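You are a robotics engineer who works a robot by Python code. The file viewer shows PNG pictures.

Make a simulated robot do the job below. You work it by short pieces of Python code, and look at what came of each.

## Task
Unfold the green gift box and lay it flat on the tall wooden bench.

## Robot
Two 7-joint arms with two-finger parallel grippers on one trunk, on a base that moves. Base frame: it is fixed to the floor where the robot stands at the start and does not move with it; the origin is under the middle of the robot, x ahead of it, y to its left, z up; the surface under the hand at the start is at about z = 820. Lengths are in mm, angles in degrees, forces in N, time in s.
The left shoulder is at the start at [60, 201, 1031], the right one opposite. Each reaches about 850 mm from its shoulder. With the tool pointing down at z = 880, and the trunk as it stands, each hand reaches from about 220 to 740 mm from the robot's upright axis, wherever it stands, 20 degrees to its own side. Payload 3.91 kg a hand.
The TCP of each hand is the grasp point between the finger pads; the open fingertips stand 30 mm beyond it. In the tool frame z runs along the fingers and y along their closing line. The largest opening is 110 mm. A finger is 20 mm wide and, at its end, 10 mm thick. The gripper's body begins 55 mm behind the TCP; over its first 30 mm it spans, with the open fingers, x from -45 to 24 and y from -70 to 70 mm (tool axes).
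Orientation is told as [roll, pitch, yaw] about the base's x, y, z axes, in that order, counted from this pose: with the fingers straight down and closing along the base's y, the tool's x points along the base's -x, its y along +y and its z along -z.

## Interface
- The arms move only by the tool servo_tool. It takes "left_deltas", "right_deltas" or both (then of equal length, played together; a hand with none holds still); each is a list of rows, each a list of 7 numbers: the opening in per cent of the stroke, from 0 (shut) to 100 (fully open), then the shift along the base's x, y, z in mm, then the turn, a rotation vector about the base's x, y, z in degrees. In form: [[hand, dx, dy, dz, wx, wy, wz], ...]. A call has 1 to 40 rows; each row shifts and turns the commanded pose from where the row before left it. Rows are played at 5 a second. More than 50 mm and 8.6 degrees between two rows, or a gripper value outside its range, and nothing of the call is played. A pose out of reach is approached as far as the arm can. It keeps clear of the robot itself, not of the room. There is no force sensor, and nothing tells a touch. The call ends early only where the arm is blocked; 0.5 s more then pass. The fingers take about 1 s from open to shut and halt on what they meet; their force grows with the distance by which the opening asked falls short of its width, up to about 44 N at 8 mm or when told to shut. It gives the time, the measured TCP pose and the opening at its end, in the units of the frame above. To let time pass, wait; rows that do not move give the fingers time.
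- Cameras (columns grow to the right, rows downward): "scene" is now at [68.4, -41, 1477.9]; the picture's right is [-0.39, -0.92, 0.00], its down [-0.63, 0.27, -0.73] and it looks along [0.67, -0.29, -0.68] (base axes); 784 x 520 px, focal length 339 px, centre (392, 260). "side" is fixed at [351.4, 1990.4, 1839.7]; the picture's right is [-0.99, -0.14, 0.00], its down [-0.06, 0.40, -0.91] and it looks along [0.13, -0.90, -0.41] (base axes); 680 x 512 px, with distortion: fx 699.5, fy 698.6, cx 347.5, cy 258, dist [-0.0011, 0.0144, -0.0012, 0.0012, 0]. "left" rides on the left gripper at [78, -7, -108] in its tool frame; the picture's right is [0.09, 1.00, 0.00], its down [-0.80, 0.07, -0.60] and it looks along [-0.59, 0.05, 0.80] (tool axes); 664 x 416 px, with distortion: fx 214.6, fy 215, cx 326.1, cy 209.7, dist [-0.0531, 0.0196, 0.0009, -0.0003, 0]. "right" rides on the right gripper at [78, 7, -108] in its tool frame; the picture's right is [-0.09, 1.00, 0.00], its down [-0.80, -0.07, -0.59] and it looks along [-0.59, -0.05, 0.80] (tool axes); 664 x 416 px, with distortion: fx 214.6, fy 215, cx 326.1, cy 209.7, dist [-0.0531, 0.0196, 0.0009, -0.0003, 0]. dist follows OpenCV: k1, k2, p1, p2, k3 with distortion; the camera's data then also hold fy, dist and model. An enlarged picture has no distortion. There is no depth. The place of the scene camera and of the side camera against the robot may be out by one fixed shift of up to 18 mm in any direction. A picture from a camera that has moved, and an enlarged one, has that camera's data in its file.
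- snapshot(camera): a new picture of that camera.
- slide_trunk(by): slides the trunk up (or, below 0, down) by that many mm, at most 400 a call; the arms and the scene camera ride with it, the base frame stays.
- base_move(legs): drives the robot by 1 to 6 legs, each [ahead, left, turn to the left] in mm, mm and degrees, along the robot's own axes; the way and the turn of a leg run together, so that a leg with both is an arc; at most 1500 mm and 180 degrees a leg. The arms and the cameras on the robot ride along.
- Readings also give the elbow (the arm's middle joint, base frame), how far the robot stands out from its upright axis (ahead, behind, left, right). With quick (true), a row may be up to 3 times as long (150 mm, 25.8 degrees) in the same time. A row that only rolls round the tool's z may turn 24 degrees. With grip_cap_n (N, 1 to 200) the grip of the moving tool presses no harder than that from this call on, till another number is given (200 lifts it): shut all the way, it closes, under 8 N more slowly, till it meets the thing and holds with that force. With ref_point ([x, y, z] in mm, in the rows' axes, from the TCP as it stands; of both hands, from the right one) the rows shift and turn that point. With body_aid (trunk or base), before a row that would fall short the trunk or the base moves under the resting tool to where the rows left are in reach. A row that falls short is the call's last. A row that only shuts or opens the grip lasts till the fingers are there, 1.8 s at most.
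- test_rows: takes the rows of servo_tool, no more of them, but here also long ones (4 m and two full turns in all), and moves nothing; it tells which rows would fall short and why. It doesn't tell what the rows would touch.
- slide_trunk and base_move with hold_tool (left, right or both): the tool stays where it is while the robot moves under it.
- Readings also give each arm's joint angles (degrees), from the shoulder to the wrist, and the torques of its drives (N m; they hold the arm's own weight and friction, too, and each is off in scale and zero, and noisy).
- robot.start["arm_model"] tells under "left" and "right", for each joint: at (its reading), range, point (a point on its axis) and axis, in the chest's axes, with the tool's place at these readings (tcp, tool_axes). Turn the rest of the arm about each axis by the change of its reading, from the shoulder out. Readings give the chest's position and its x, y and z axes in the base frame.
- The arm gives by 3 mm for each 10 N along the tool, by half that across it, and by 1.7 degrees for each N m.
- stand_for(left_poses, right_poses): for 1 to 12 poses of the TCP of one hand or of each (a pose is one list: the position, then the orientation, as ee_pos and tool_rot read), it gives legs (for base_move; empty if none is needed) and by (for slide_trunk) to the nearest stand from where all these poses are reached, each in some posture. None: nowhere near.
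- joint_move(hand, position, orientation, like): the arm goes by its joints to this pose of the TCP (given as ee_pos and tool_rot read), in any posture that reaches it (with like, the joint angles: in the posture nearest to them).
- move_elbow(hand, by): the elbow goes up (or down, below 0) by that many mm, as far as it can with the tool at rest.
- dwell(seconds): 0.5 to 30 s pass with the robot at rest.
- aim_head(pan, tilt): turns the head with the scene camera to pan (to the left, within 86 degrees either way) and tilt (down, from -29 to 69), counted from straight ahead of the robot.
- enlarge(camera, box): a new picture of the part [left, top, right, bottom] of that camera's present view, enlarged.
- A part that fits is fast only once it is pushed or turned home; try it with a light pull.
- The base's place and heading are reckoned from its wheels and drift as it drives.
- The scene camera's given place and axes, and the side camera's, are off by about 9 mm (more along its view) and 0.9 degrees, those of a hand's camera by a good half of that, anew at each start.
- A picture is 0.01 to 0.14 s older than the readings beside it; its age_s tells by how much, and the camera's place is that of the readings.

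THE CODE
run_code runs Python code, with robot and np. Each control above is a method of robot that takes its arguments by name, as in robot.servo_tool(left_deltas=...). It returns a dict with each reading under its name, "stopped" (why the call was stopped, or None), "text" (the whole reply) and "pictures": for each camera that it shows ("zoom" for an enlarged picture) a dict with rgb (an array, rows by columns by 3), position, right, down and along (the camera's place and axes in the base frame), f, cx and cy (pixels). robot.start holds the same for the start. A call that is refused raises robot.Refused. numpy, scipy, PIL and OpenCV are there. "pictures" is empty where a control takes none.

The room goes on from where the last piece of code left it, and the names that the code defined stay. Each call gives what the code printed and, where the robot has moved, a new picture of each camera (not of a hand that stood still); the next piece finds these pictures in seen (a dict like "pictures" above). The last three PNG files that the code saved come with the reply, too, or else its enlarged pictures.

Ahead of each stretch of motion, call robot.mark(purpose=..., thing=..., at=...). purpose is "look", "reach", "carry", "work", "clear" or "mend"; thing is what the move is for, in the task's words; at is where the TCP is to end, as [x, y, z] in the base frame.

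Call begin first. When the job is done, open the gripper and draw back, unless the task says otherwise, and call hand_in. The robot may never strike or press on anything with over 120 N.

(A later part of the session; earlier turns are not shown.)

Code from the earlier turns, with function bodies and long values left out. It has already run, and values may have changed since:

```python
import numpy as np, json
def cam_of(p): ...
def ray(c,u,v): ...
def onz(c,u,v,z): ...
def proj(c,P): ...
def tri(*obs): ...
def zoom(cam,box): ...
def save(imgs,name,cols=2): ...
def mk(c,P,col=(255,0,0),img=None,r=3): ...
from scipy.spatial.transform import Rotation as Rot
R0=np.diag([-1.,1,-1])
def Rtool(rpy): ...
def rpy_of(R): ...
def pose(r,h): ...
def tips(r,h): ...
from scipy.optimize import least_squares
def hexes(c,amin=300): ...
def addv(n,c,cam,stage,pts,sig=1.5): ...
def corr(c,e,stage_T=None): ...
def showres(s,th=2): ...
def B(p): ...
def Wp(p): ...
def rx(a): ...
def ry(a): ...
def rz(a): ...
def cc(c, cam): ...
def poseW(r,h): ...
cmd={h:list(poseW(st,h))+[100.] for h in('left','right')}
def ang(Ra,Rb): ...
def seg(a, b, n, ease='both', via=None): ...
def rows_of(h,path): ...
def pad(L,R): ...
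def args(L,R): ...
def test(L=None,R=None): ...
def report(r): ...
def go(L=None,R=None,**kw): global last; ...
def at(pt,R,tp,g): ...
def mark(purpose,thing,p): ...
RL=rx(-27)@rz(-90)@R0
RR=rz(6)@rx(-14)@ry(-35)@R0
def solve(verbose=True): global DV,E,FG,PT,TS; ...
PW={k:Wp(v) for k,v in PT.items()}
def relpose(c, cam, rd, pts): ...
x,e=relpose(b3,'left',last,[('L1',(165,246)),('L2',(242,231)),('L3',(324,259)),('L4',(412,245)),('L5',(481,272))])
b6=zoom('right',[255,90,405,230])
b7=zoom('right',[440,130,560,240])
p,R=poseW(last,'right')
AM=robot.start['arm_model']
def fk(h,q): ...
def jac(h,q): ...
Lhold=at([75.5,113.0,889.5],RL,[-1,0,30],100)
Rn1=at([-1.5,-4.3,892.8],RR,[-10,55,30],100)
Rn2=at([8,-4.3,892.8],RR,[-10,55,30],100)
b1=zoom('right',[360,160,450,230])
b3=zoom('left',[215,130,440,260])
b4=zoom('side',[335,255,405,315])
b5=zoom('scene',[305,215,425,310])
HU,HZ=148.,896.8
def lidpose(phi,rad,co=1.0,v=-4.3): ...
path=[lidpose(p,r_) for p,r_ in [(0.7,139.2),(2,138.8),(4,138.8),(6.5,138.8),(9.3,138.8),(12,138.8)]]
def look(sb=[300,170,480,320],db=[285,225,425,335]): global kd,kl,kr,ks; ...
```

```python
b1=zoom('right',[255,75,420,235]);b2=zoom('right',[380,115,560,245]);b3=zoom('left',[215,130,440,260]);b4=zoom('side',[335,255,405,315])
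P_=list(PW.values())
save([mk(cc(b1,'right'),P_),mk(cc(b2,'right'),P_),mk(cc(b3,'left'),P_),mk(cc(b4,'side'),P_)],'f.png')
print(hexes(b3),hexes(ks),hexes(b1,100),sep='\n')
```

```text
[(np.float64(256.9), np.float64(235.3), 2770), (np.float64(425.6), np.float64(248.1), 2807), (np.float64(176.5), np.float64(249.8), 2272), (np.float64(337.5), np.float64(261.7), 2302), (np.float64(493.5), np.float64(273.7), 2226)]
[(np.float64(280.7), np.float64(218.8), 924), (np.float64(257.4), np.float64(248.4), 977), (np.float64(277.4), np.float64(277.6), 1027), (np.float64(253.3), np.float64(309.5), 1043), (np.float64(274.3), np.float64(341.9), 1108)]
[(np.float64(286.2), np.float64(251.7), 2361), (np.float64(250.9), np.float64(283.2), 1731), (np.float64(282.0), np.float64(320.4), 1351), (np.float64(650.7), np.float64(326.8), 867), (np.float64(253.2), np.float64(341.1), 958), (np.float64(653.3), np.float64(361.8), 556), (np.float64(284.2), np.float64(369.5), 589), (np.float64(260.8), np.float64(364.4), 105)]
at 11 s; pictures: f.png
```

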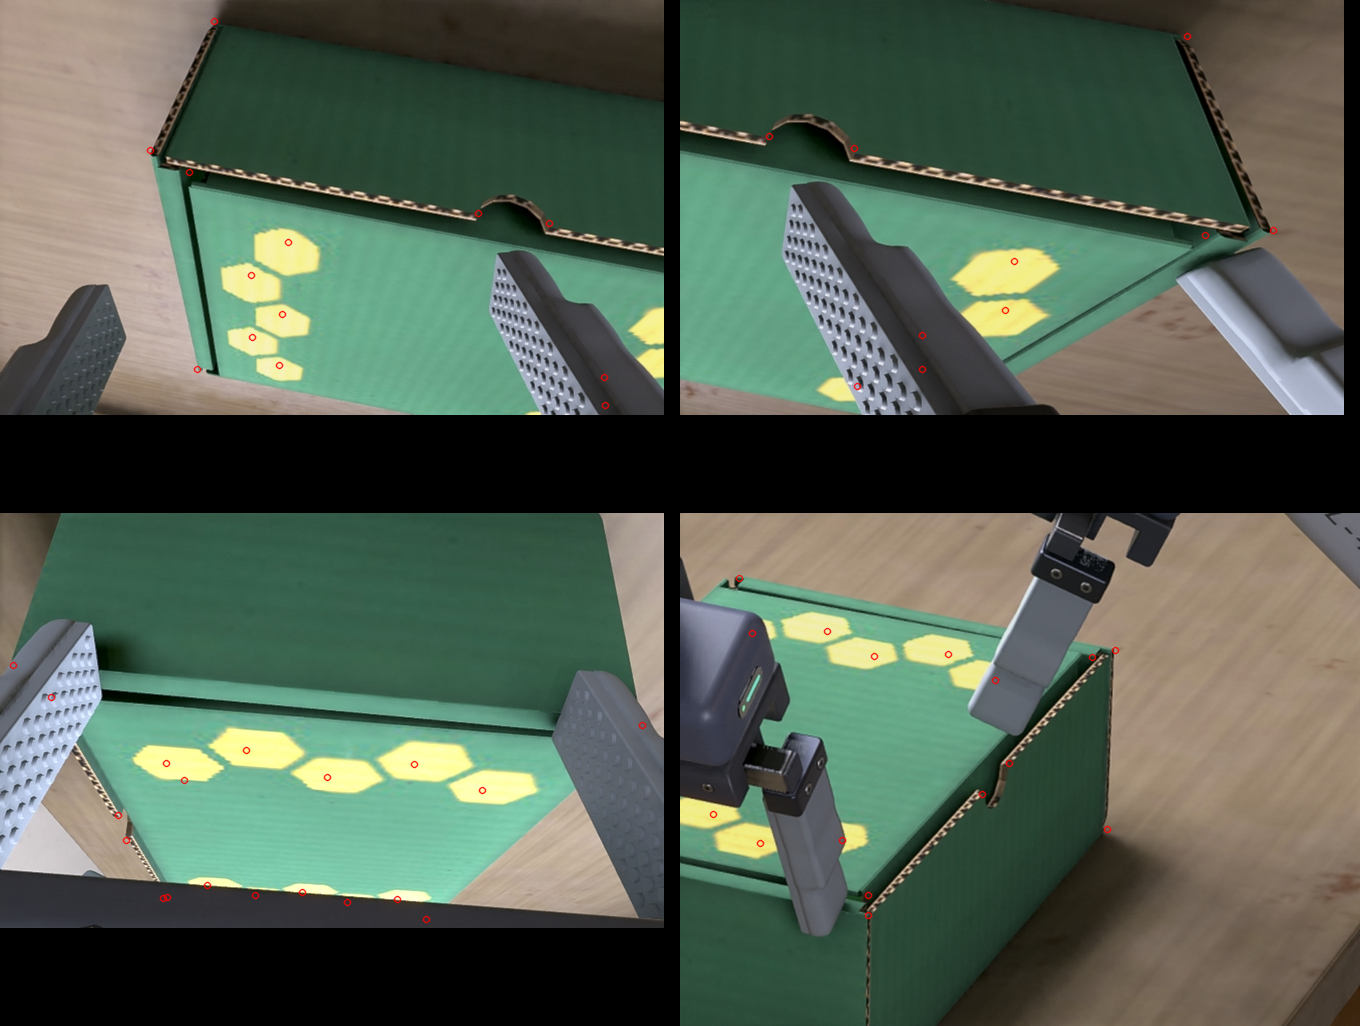

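```python
RR2=rz(6)@rx(-10)@ry(-15)@R0
TP=[-10,55,30]
A=at([4,-3.6,906],RR2,TP,100);Bq=at([4.5,-3.6,892],RR2,TP,100);C=at([14,-3.6,891.7],RR2,TP,100)
mark('mend','green gift box: lid',C[0])
r=go(None,seg(cmd['right'],A,2,None)+seg(A,Bq,3,'out'))
t0=np.array(r['right_joint torques']);r0=r
r=go(None,seg(Bq,C,3,'out'))
def force(h,r,t0):
    J=jac(h,r[h+'_joint angles']);d=np.array(r[h+'_joint torques'])-t0
    w=1/np.array([.4,.4,.3,.3,.08,.08,.05])
    return np.linalg.lstsq((J.T*w[:,None])[:6],(d*w)[:6],rcond=None)[0]
print('F on world',force('right',r,t0))
b1=zoom('right',[350,130,470,230]);b3=zoom('left',[215,130,440,260]);b4=zoom('side',[335,255,405,315]);b5=zoom('scene',[305,215,425,310])
save([mk(cc(b1,'right'),P_),mk(cc(b3,'left'),P_),b4,mk(cc(b5,'scene'),P_)],'f.png')
print(hexes(b3))
```

```text
t 12.7 stopped None
left W [ 74.4 129.1 920.6] meas-cmd [-1.1  1.6  4.8] rot [-0.4 -0.1  0. ] grip 110.2 
   q [11.1, 34.8, 15.9, 97.1, -2.3, 48.7, -86.2] tau [-3.02, -9.85, 1.22, -2.22, -0.59, -0.33, -0.13] elbow [-161.3  331.4 1280. ]
right W [-10.5 -55.4 927.9] meas-cmd [-2.9 -0.6  0.4] rot [-0.1 -0.1 -0. ] grip 110.2 
   q [-28.7, 31.9, 7.3, 115.4, -51.6, 48.8, 65.0] tau [-3.61, -10.03, 1.53, -4.02, -0.27, -0.01, 0.01] elbow [-198.6 -220.6 1331.8]
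["right joints allow a turn about the tool's z of: [200.0, -250.0]"]
t 13.6 stopped None
left W [ 74.2 128.5 920.1] meas-cmd [-1.3  1.   4.3] rot [-0.4 -0.7 -0. ] grip 110.1 
   q [11.1, 34.7, 15.9, 97.5, -2.4, 47.9, -86.4] tau [-2.97, -11.0, 2.1, -2.12, -0.21, 0.04, 0.04] elbow [-160.8  328.2 1279.8]
right W [  1.3 -58.2 926.3] meas-cmd [-0.5 -3.5 -0.9] rot [-0.2  0.1  0.2] grip 110.1 
   q [-27.7, 32.5, 7.2, 113.7, -51.3, 49.1, 62.9] tau [-3.79, -10.25, 1.39, -5.6, -0.52, -0.33, 0.13] elbow [-193.3 -221.4 1329.7]
["right joints allow a turn about the tool's z of: [200.0, -250.0]"]
F on world [2.5 0.9 0.5]
[(np.float64(268.6), np.float64(242.9), 2614), (np.float64(436.8), np.float64(251.6), 2701), (np.float64(189.2), np.float64(259.1), 2146), (np.float64(349.1), np.float64(266.9), 2192), (np.float64(504.9), np.float64(275.2), 2163)]
at 14 s; pictures: scene, right, side, f.png
```

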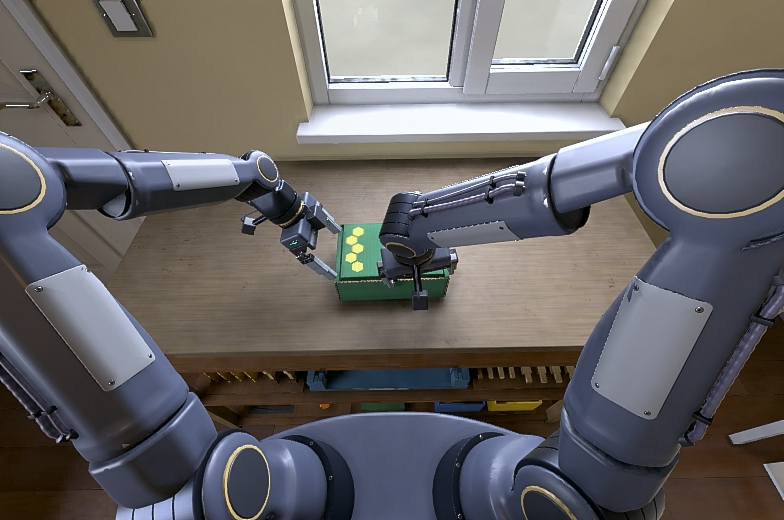

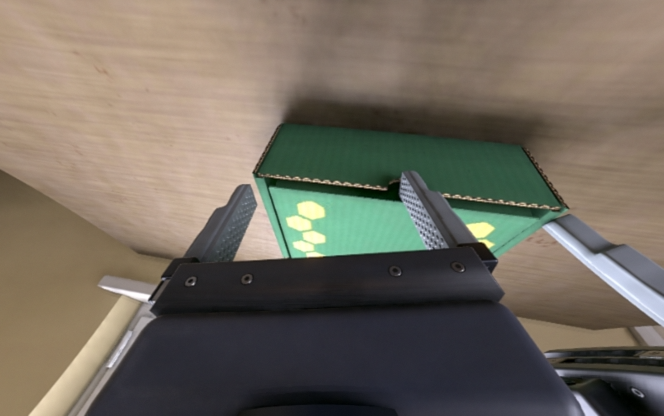

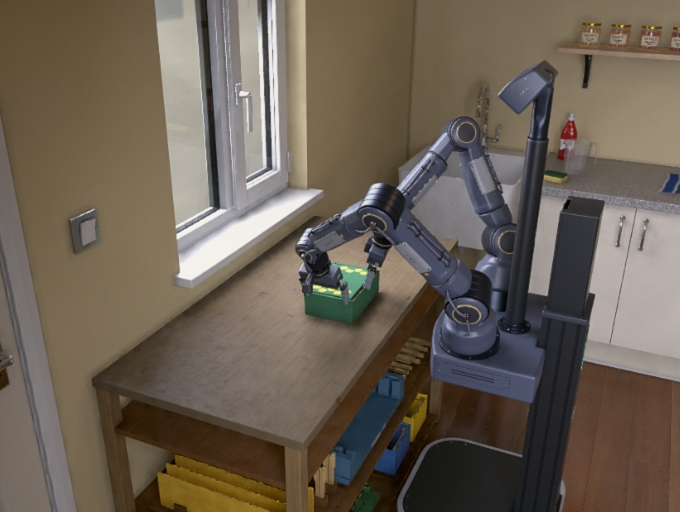

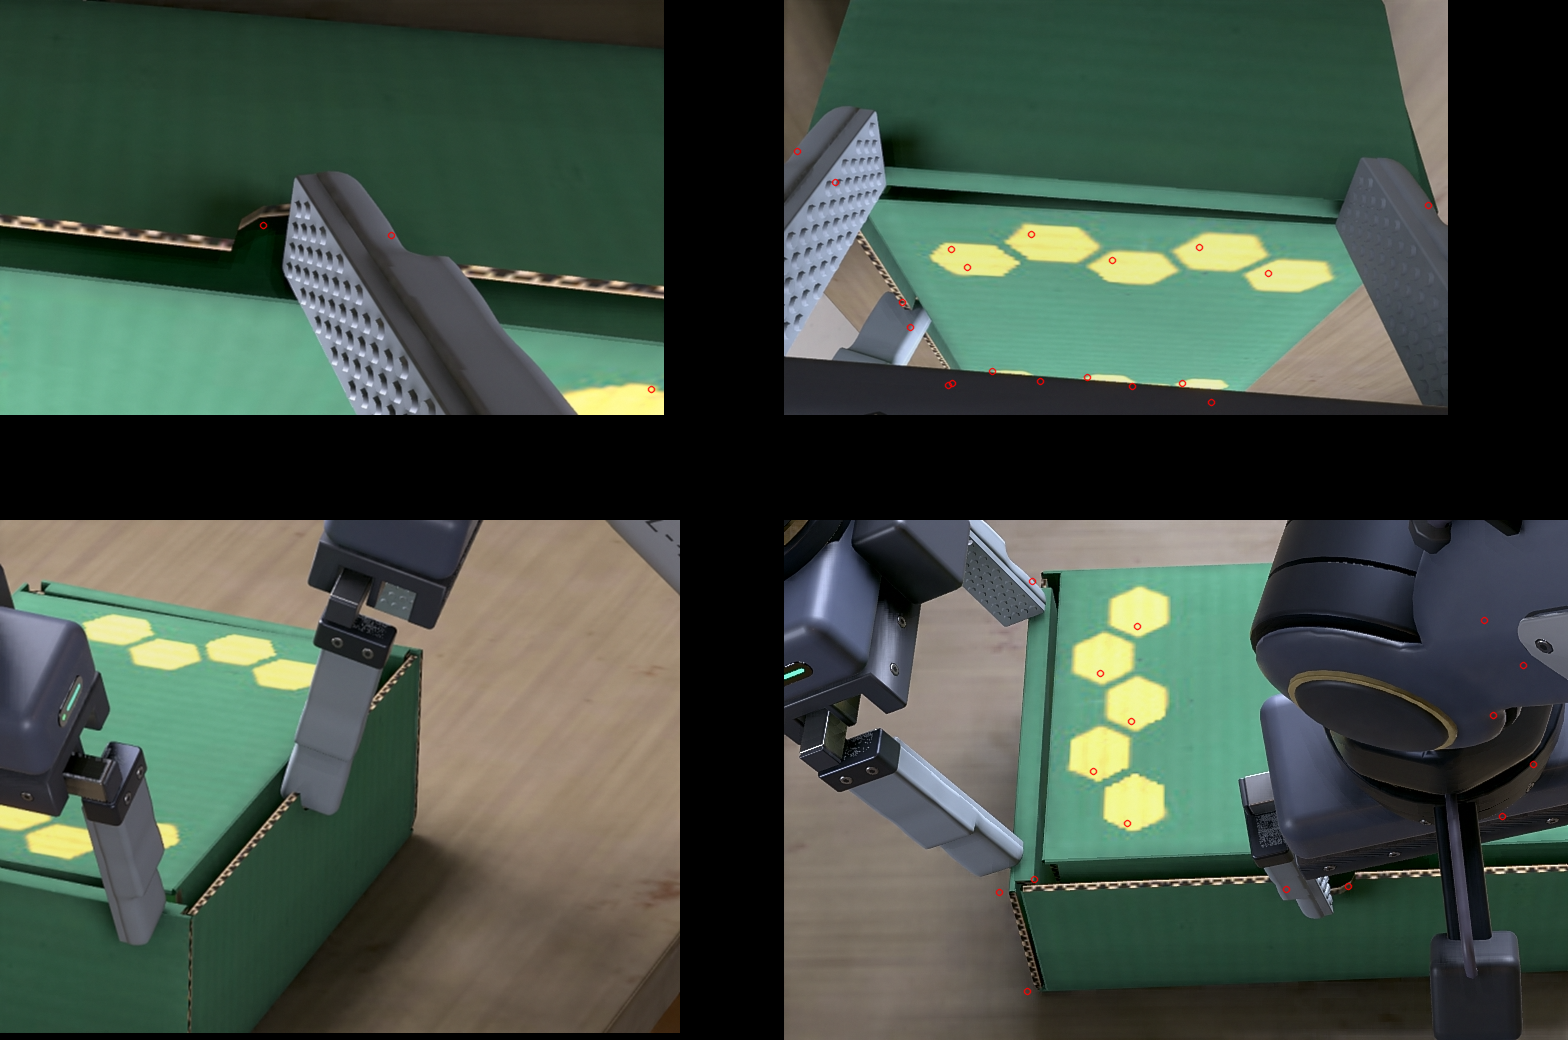

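```python
def lid_fit(views_):
    # hexagon observations -> lid pose (shift u,v,z of hinge centre, yaw, opening angle)
    H=np.array([147.,-0.5,898.3])
    def f(x):
        M=rz(x[3])@ry(x[4])
        return np.ravel([proj(c,H+x[:3]+M@(PW[k]-H))[0]-uv for c,pts in views_ for k,uv in pts])
    s=least_squares(lambda x:np.r_[f(x),x[2]*1.0],np.zeros(5));return s.x,np.sqrt(np.mean(s.fun**2))
def lidnow(b3,b5):
    hl=sorted(hexes(b3),key=lambda h:h[0]);hs=sorted([h for h in hexes(b5) if h[0]<450],key=lambda h:-h[1])
    V=[]
    if len(hl)==5:V.append((cc(b3,'left'),[('L%d'%(i+1),h[:2]) for i,h in enumerate(hl)]))
    if len(hs)==5:V.append((cc(b5,'scene'),[('L%d'%(i+1),h[:2]) for i,h in enumerate(hs)]))
    return lid_fit(V),len(V)
print(lidnow(b3,b5))
Lhold=at([75.5,112.0,888],RL,[-1,0,30],100)
path=[at([u,-3.6,z],RR2,TP,100) for u,z in [(14.3,893.2),(14.7,895.5),(15,898),(15.3,900.7)]]
mark('work','green gift box: lid',path[-1][0])
r=go(seg(cmd['left'],Lhold,1),path)
print('F on world',force('right',r,t0))
def look4():
    global b1,b3,b4,b5
    b1=zoom('right',[350,130,470,230]);b3=zoom('left',[215,130,440,260]);b4=zoom('side',[335,255,405,315]);b5=zoom('scene',[305,215,425,310])
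    save([b1,b3,b4,b5],'f.png')
look4();print(lidnow(b3,b5))
```

```text
((array([ 8.3,  0.2, -0.1,  1.2,  1. ]), np.float64(1.0176838243981836)), 2)
t 14.8 stopped None
left W [ 74.  127.5 920.2] meas-cmd [-1.5  1.   5.9] rot [-0.3 -0.8  0. ] grip 109.8 
   q [11.0, 34.7, 15.9, 97.6, -2.5, 47.6, -86.3] tau [-3.39, -9.49, 1.96, -1.86, -0.19, -0.01, 0.04] elbow [-161.7  330.8 1279.6]
right W [  1.8 -56.1 937.7] meas-cmd [-1.3 -1.4  1.5] rot [-0.1 -0.2 -0. ] grip 110.2 
   q [-27.8, 31.6, 7.6, 113.1, -50.4, 50.2, 62.1] tau [-3.33, -10.29, 1.88, -4.31, -0.17, 0.09, -0.05] elbow [-197.3 -222.  1327.3]
["left joints allow a turn about the tool's z of: [130.0, -300.0]", "right joints allow a turn about the tool's z of: [200.0, -250.0]"]
F on world [-0.9 -0.1  1.3]
((array([11.3,  0.6, -0.8,  2. ,  1. ]), np.float64(0.3166346294579861)), 2)
at 15 s; pictures: scene, right, side, f.png
```

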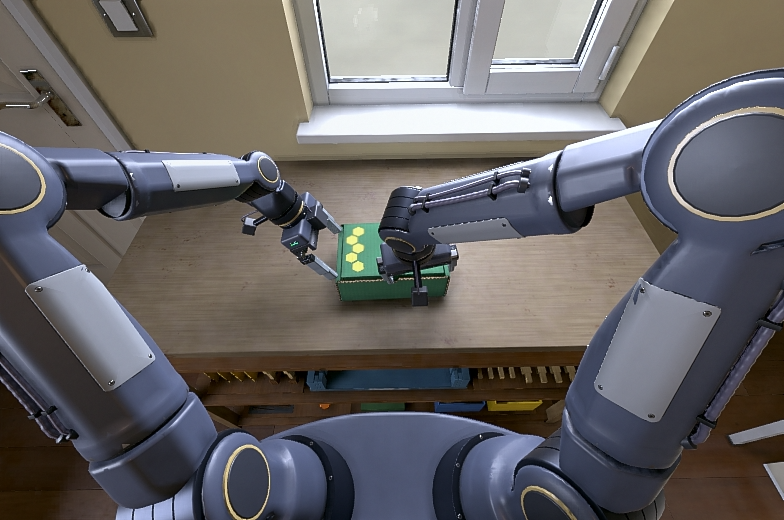

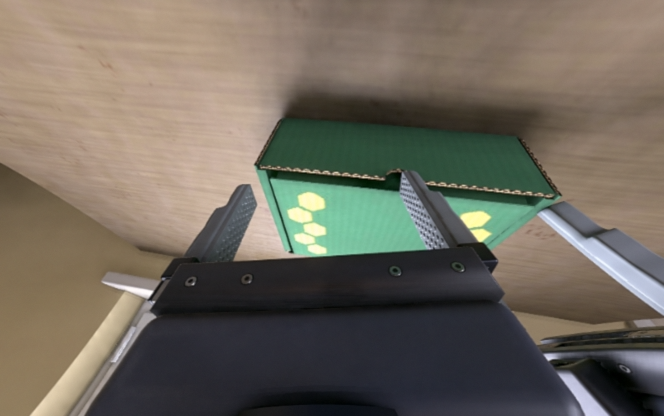

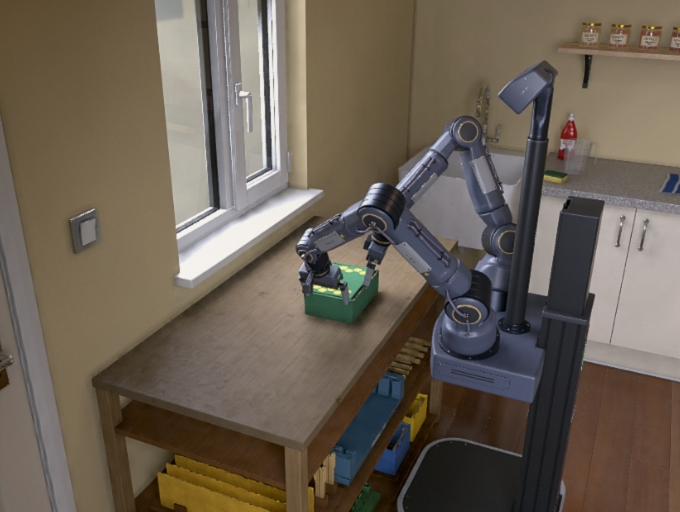

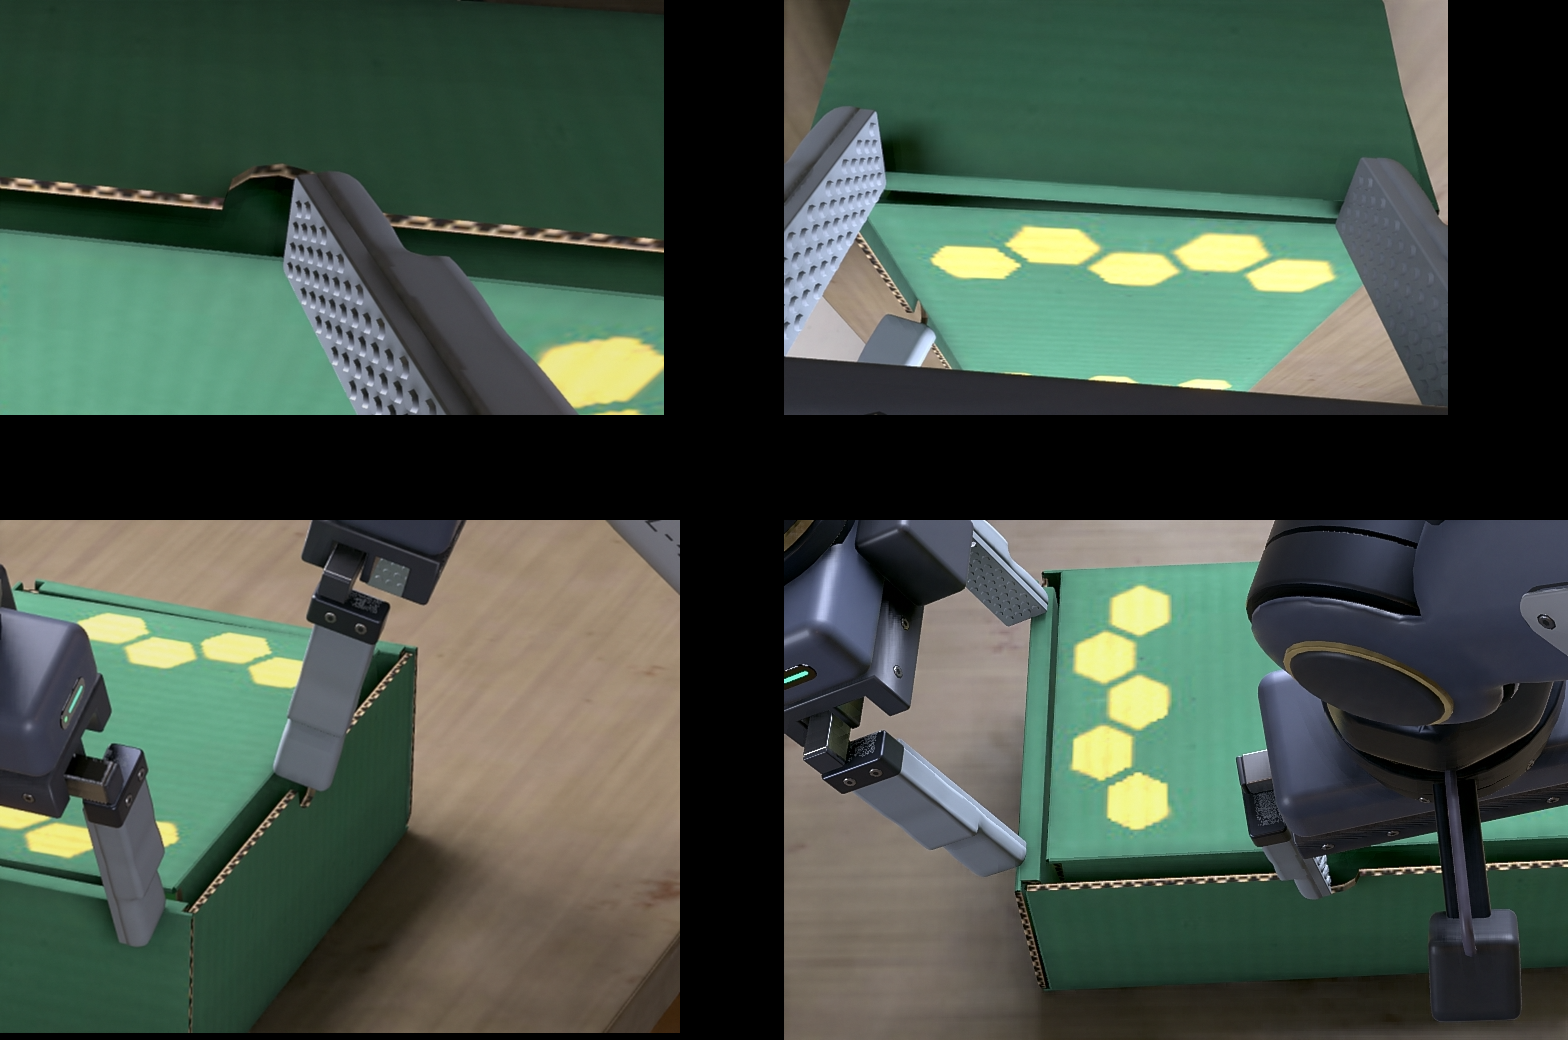

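```python
def mv(x,P):   # box shifted by x=(du,dv,yaw) about (75,0)
    c=np.array([75,0,0.]);return (np.asarray(P,float)-c)@rz(x[2]).T+c+np.array([x[0],x[1],0])
body=np.array([PW[k] for k in('FLt','FRt','BLt','BRt','FLb','FRb','NL','NR')])
b1=zoom('right',[245,110,420,225]);b2=zoom('right',[390,115,570,230]);b5=zoom('scene',[330,215,460,305]);b4=zoom('side',[295,255,395,330])
X=[4.2,-0.5,2.2]
save([mk(cc(b1,'right'),mv(X,body)),mk(cc(b2,'right'),mv(X,body)),mk(cc(b5,'scene'),mv(X,body)),mk(cc(b4,'side'),mv(X,body))],'f.png')
```

```text
at 15 s; pictures: f.png
```

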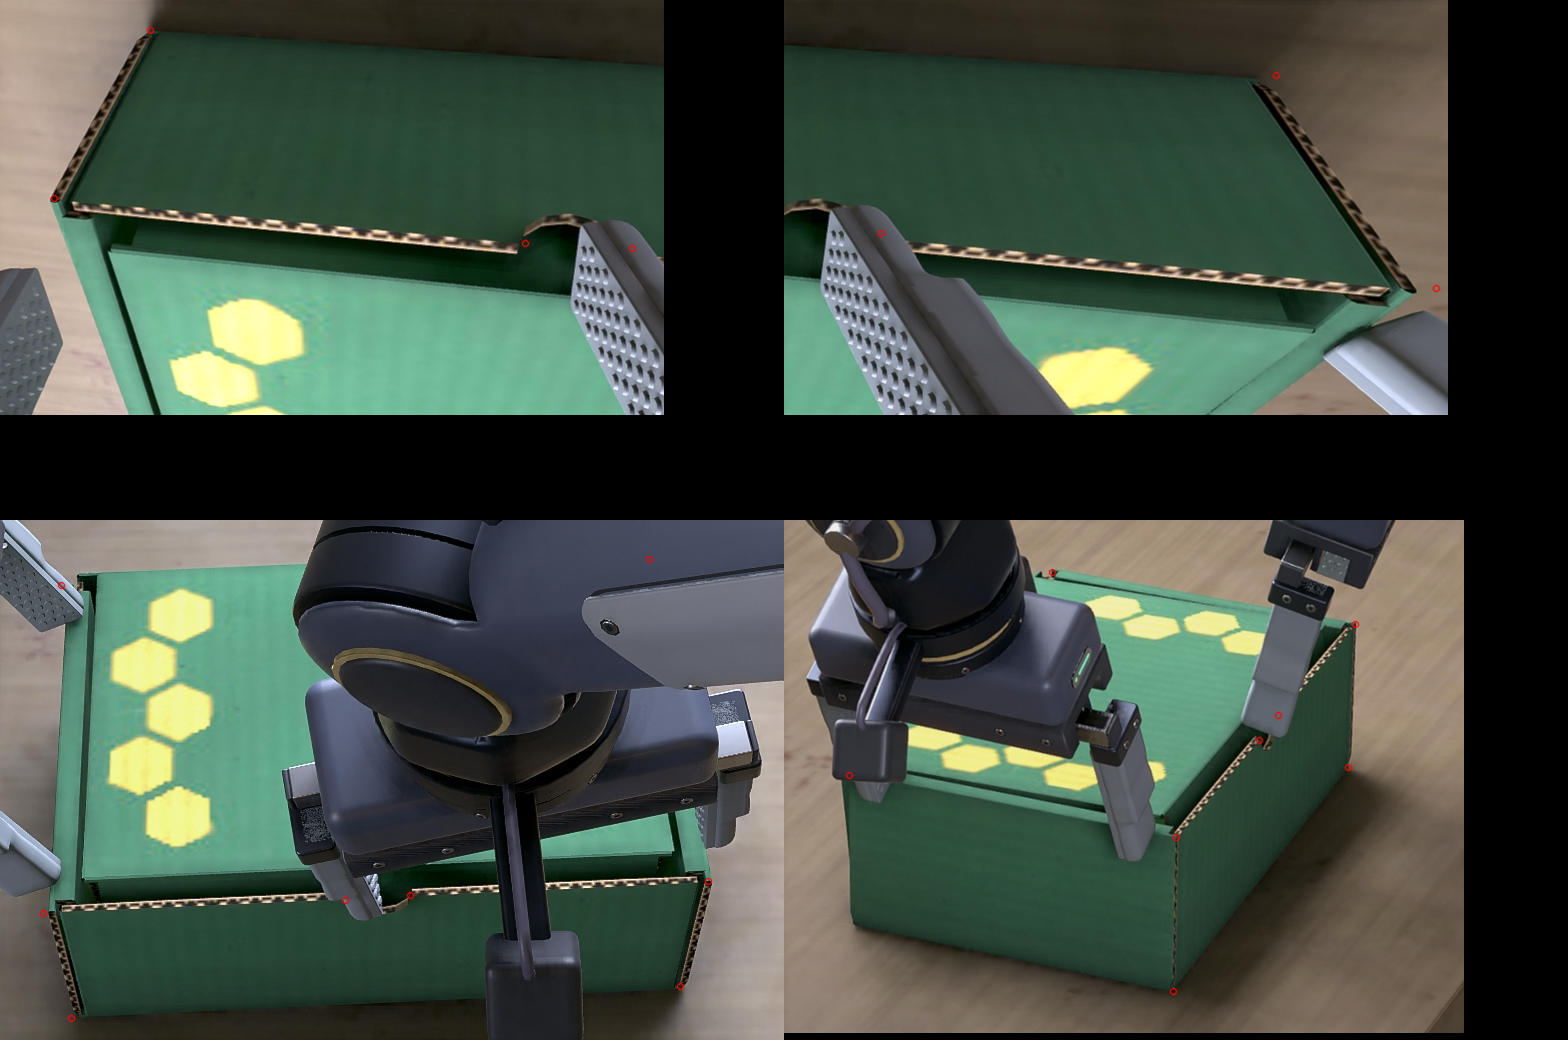

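```python
def boxfit(V):
    f=lambda x:np.ravel([proj(c,mv(x,PW[k]))[0]-uv for c,pts in V for k,uv in pts])
    s=least_squares(f,np.zeros(3));return s.x,np.sqrt(np.mean(s.fun**2))
X,e=boxfit([(cc(b1,'right'),[('FRt',(51,198)),('FRb',(148,33)),('NR',(518,252))]),(cc(b2,'right'),[('FLt',(630,293)),('FLb',(473,82))]),(cc(b5,'scene'),[('FLt',(49,392)),('FRt',(711,362)),('FLb',(78,496)),('FRb',(684,467))])])
print(X,e,'notch',mv(X,[0,-0.8,896]),'rim',mv(X,[75,112.8,897]))
RL2=rz(X[2])@rx(-8)@rz(-90)@R0
rim=mv(X,[75,112.8,0])
Lup=at([rim[0]+1.3,rim[1]-0.7,900],RL2,[-2,0,28],100)
Lhold=at([rim[0]+1.3,rim[1]-0.7,887.3],RL2,[-2,0,28],100)
RR3=rz(20)@rx(-10)@ry(-12)@R0
nv=mv(X,[0,-0.8,896])[1]
A=at([11,nv-1.8+1.8,902],RR3,TP,100);Bq=at([11,nv-1.8+1.8,891],RR3,TP,100)
Lmid=seg(cmd['left'],Lup,3,None);Lmid[0][0]=Lmid[0][0]+[0,0,5];Lmid[1][0]=Lmid[1][0]+[0,0,3]
pL=Lmid+seg(Lup,Lhold,3,'out');pR=seg(cmd['right'],A,3,None)+seg(A,Bq,3,'out')
print(Bq[0]+RR3@[-10,-55,30],Bq[0]+RR3@[10,-55,30])
mark('mend','green gift box: rim and thumb notch',Bq[0])
r=go(pL,pR);t0=np.array(r['right_joint torques'])
look4();print(lidnow(b3,b5))
```

```text
[ 5.7 -2.6  1.8] 2.887531059317536 notch [  5.8  -5.7 896. ] rim [ 77.3 110.1 897. ]
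[  48.1 -107.5  910.1] [  29.9 -114.9  906. ]
t 17.0 stopped None
left W [ 77.5 113.7 923.3] meas-cmd [-0.9 -1.6  8.6] rot [-0.4  0.1 -0.4] grip 110.2 
   q [-7.6, 36.1, 5.1, 94.2, -18.3, 53.4, -65.0] tau [-1.45, -4.06, -0.5, -0.18, -0.69, -0.84, -0.05] elbow [-152.5  268.6 1296.6]
right W [ 12.  -59.1 928. ] meas-cmd [-0.8 -1.4  0.6] rot [ 0.3 -0.1 -0.1] grip 110.2 
   q [-22.6, 32.6, 10.2, 112.0, -49.8, 47.7, 45.6] tau [-4.04, -9.92, 2.13, -4.72, -0.12, 0.08, -0.01] elbow [-185.9 -234.  1322.9]
["left joints allow a turn about the tool's z of: [130.0, -290.0]", "right joints allow a turn about the tool's z of: [220.0, -230.0]"]
((array([10.7, -0.3, -0. ,  1.8,  1.1]), np.float64(0.1431811847132211)), 2)
at 17 s; pictures: scene, right, left, side, f.png
```

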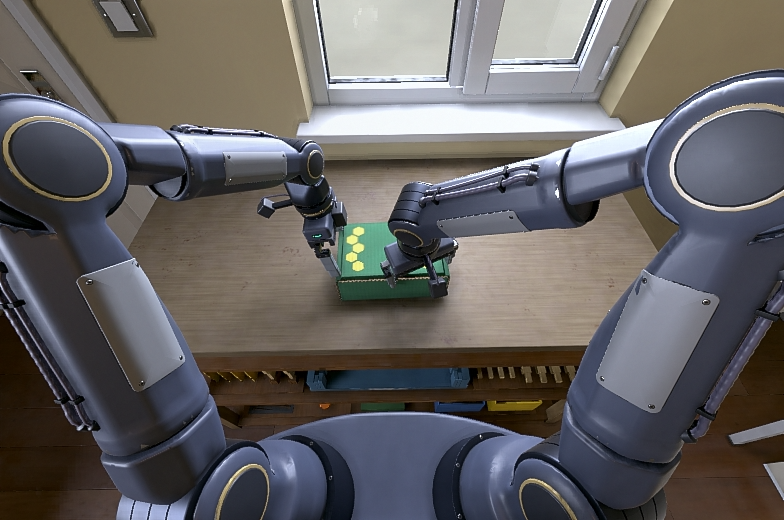

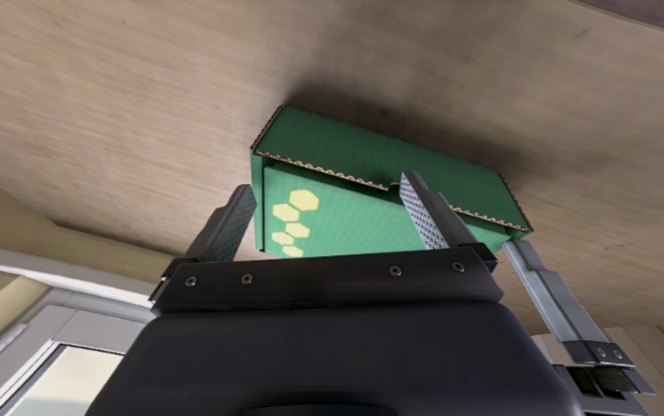

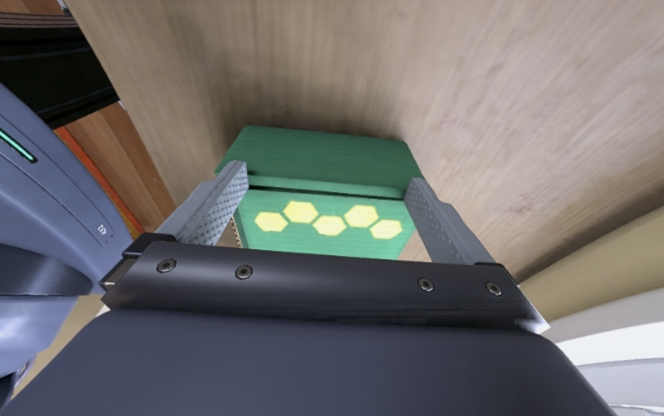

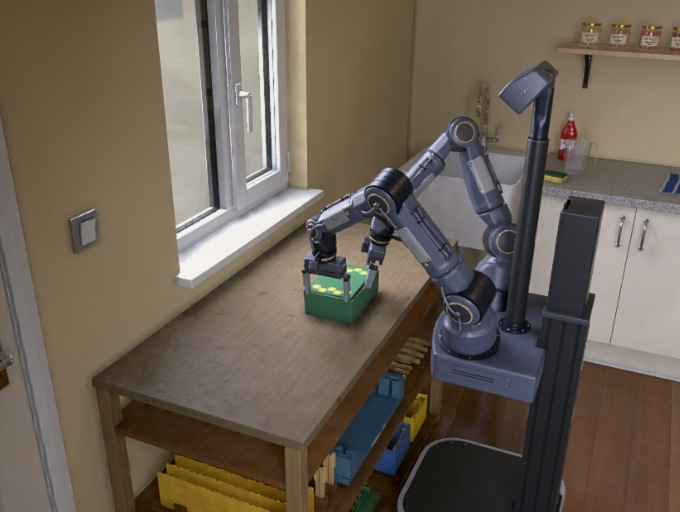

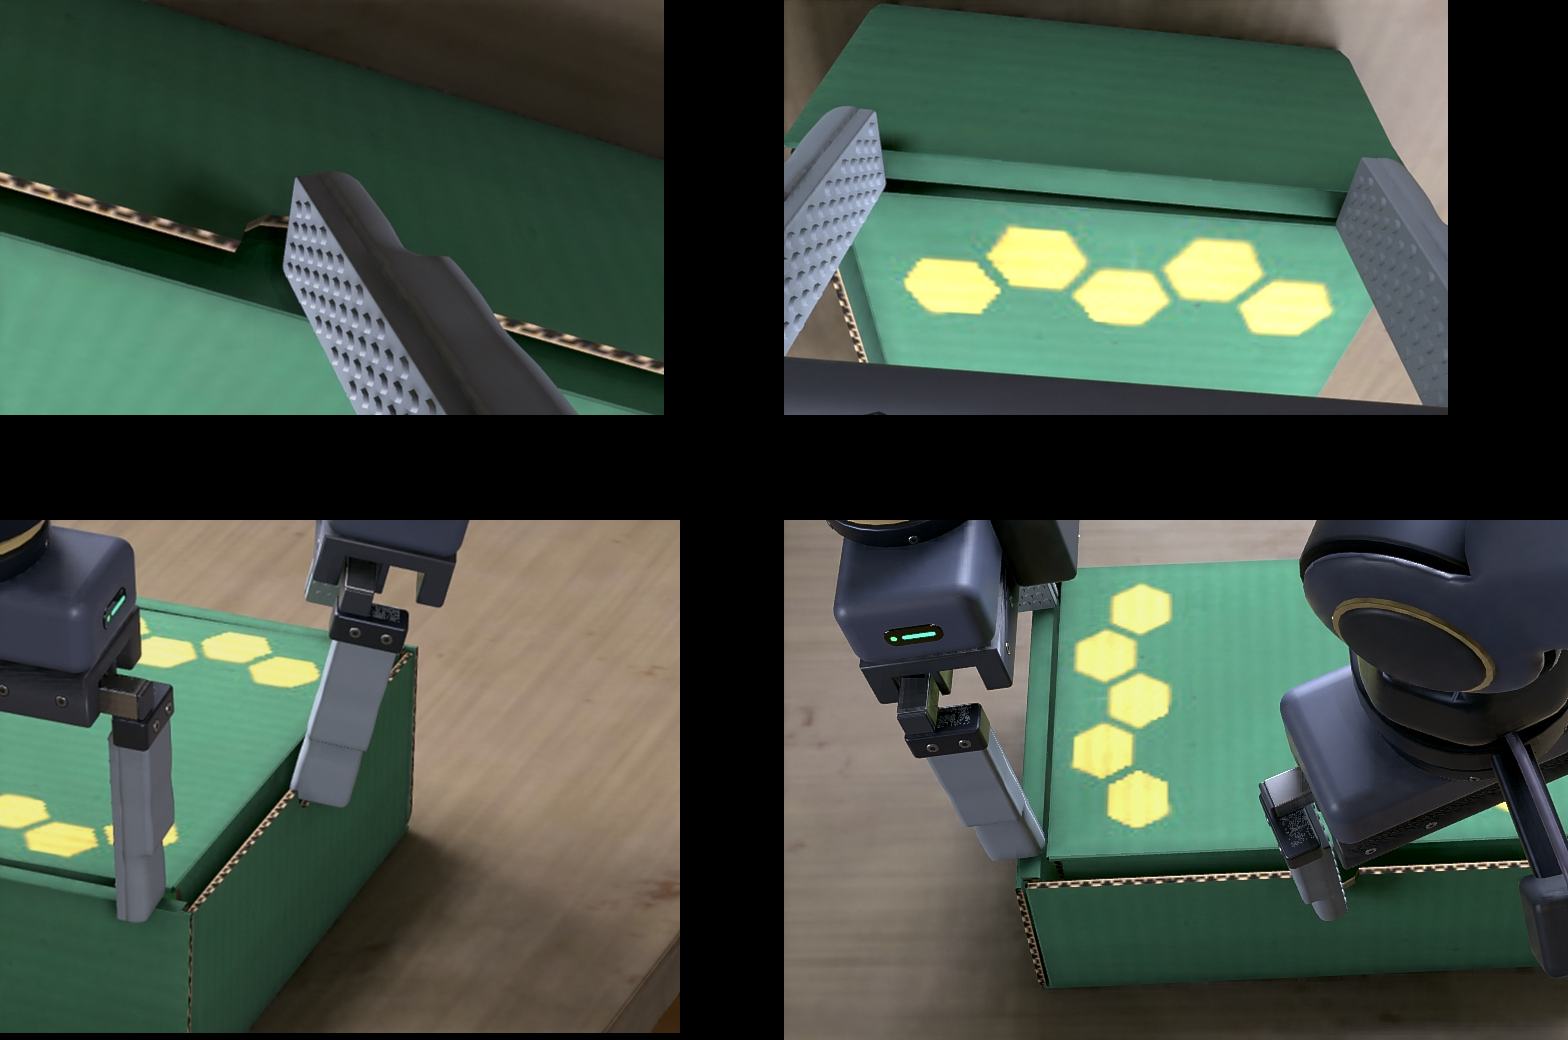

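```python
C=at([22.5,nv,891.3],RR3,TP,100)
mark('work','green gift box: lid',C[0])
r=go(None,seg(cmd['right'],C,3,'out'))
print('F on world',force('right',r,t0))
look4();print(lidnow(b3,b5))
```

```text
t 17.9 stopped None
left W [ 79.3 113.6 923.5] meas-cmd [ 0.9 -1.7  8.8] rot [-0.5 -0.1  0.7] grip 110.1 
   q [-7.7, 36.2, 4.9, 94.0, -18.2, 53.2, -64.3] tau [-2.35, -3.93, -0.13, 1.32, -0.64, 0.09, -0.42] elbow [-154.1  264.1 1297.4]
right W [ 19.6 -59.9 928.8] meas-cmd [-4.8 -2.3  1.1] rot [0.  0.6 0.8] grip 110.2 
   q [-21.5, 33.4, 10.5, 110.2, -49.0, 48.4, 42.7] tau [-2.67, -11.31, 1.6, -8.98, -1.03, -1.04, 0.39] elbow [-179.8 -236.6 1318.9]
["right joints allow a turn about the tool's z of: [220.0, -230.0]"]
F on world [9.  1.8 0.2]
((array([15.1,  1. , -0.5,  2.9,  0.9]), np.float64(0.43498594760976295)), 2)
at 18 s; pictures: scene, right, side, f.png
```

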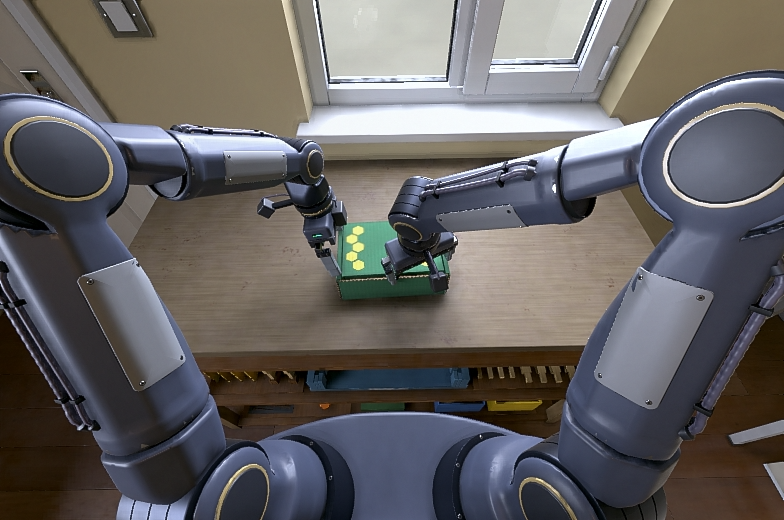

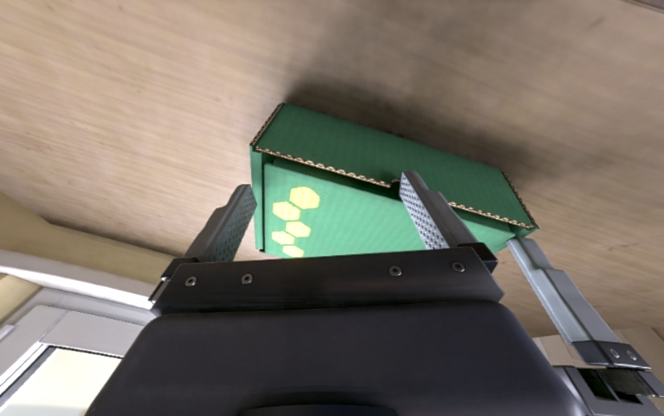

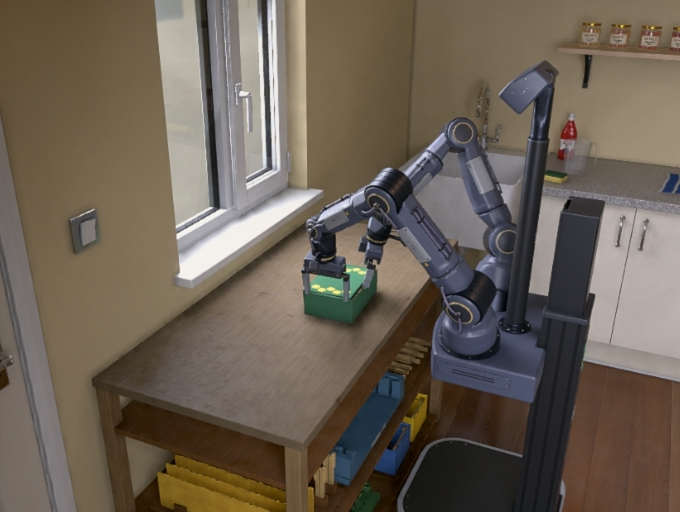

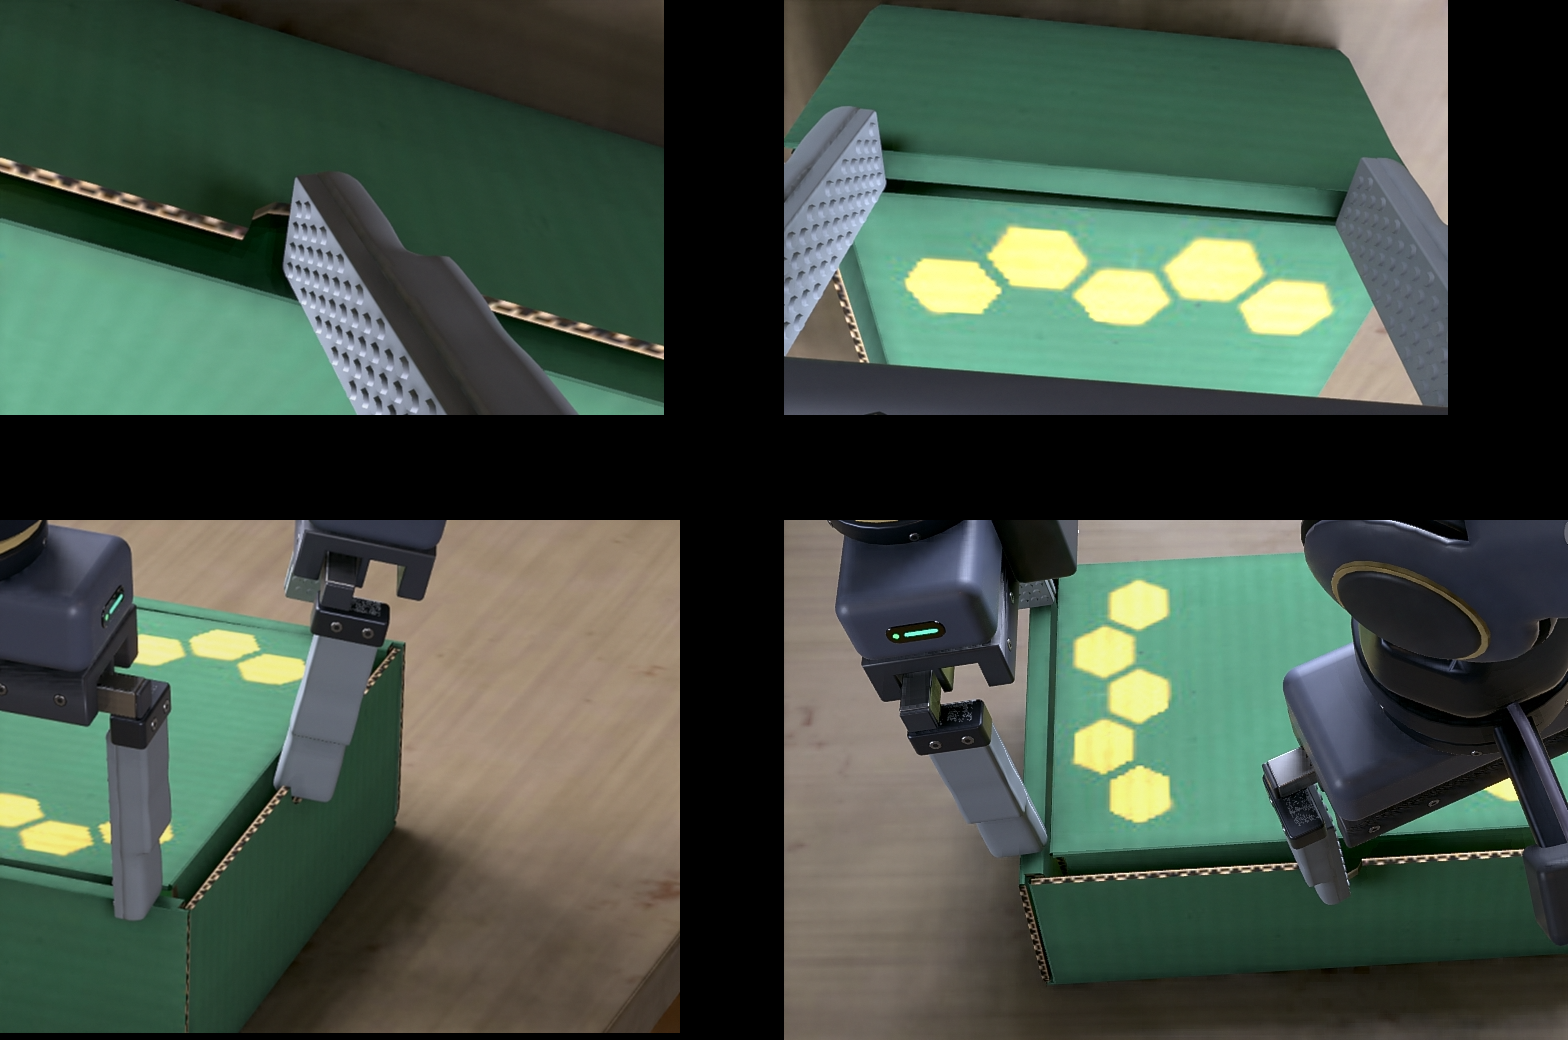

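```python
HU,HZ=162.,896.3
p0=np.array([22.5,nv,891.3])
AX=rz(2.9)
def lidpose(d,extra=0.,co=1.0):
    H=np.array([HU,nv+7,HZ]);M=AX@ry(d)@AX.T
    q=p0+AX@np.array([extra,0,0])
    return at(H+M@(q-H),AX@ry(d*co)@AX.T@RR3,TP,100)
path=[lidpose(d,e) for d,e in [(0.6,.1),(1.5,.2),(2.5,.3),(3.4,.4)]]
mark('work','green gift box: lid',path[-1][0])
r=go(None,path)
print('F on world',force('right',r,t0))
look4();print(lidnow(b3,b5))
```

```text
t 19.0 stopped None
left W [ 79.4 113.9 923.5] meas-cmd [ 1.  -1.4  8.8] rot [-0.3 -0.1  0.8] grip 110.1 
   q [-7.7, 36.2, 4.9, 94.0, -18.2, 53.2, -64.2] tau [-2.21, -3.4, 0.62, 0.83, -0.56, 0.16, -0.56] elbow [-153.1  267.2 1298.9]
right W [ 22.  -59.8 936. ] meas-cmd [-4.9 -2.2  0. ] rot [-0.2  0.2  0.7] grip 110.2 
   q [-20.1, 33.9, 12.1, 106.8, -44.8, 52.8, 38.1] tau [-3.66, -12.01, 1.7, -8.16, -1.06, -1.31, 0.42] elbow [-176.5 -237.2 1316.3]
["right joints allow a turn about the tool's z of: [220.0, -230.0]"]
F on world [8.6 2.4 0.9]
((array([15.4,  1.5, -0.3,  3. ,  3.5]), np.float64(0.2953455170627694)), 2)
at 19 s; pictures: scene, right, side, f.png
```

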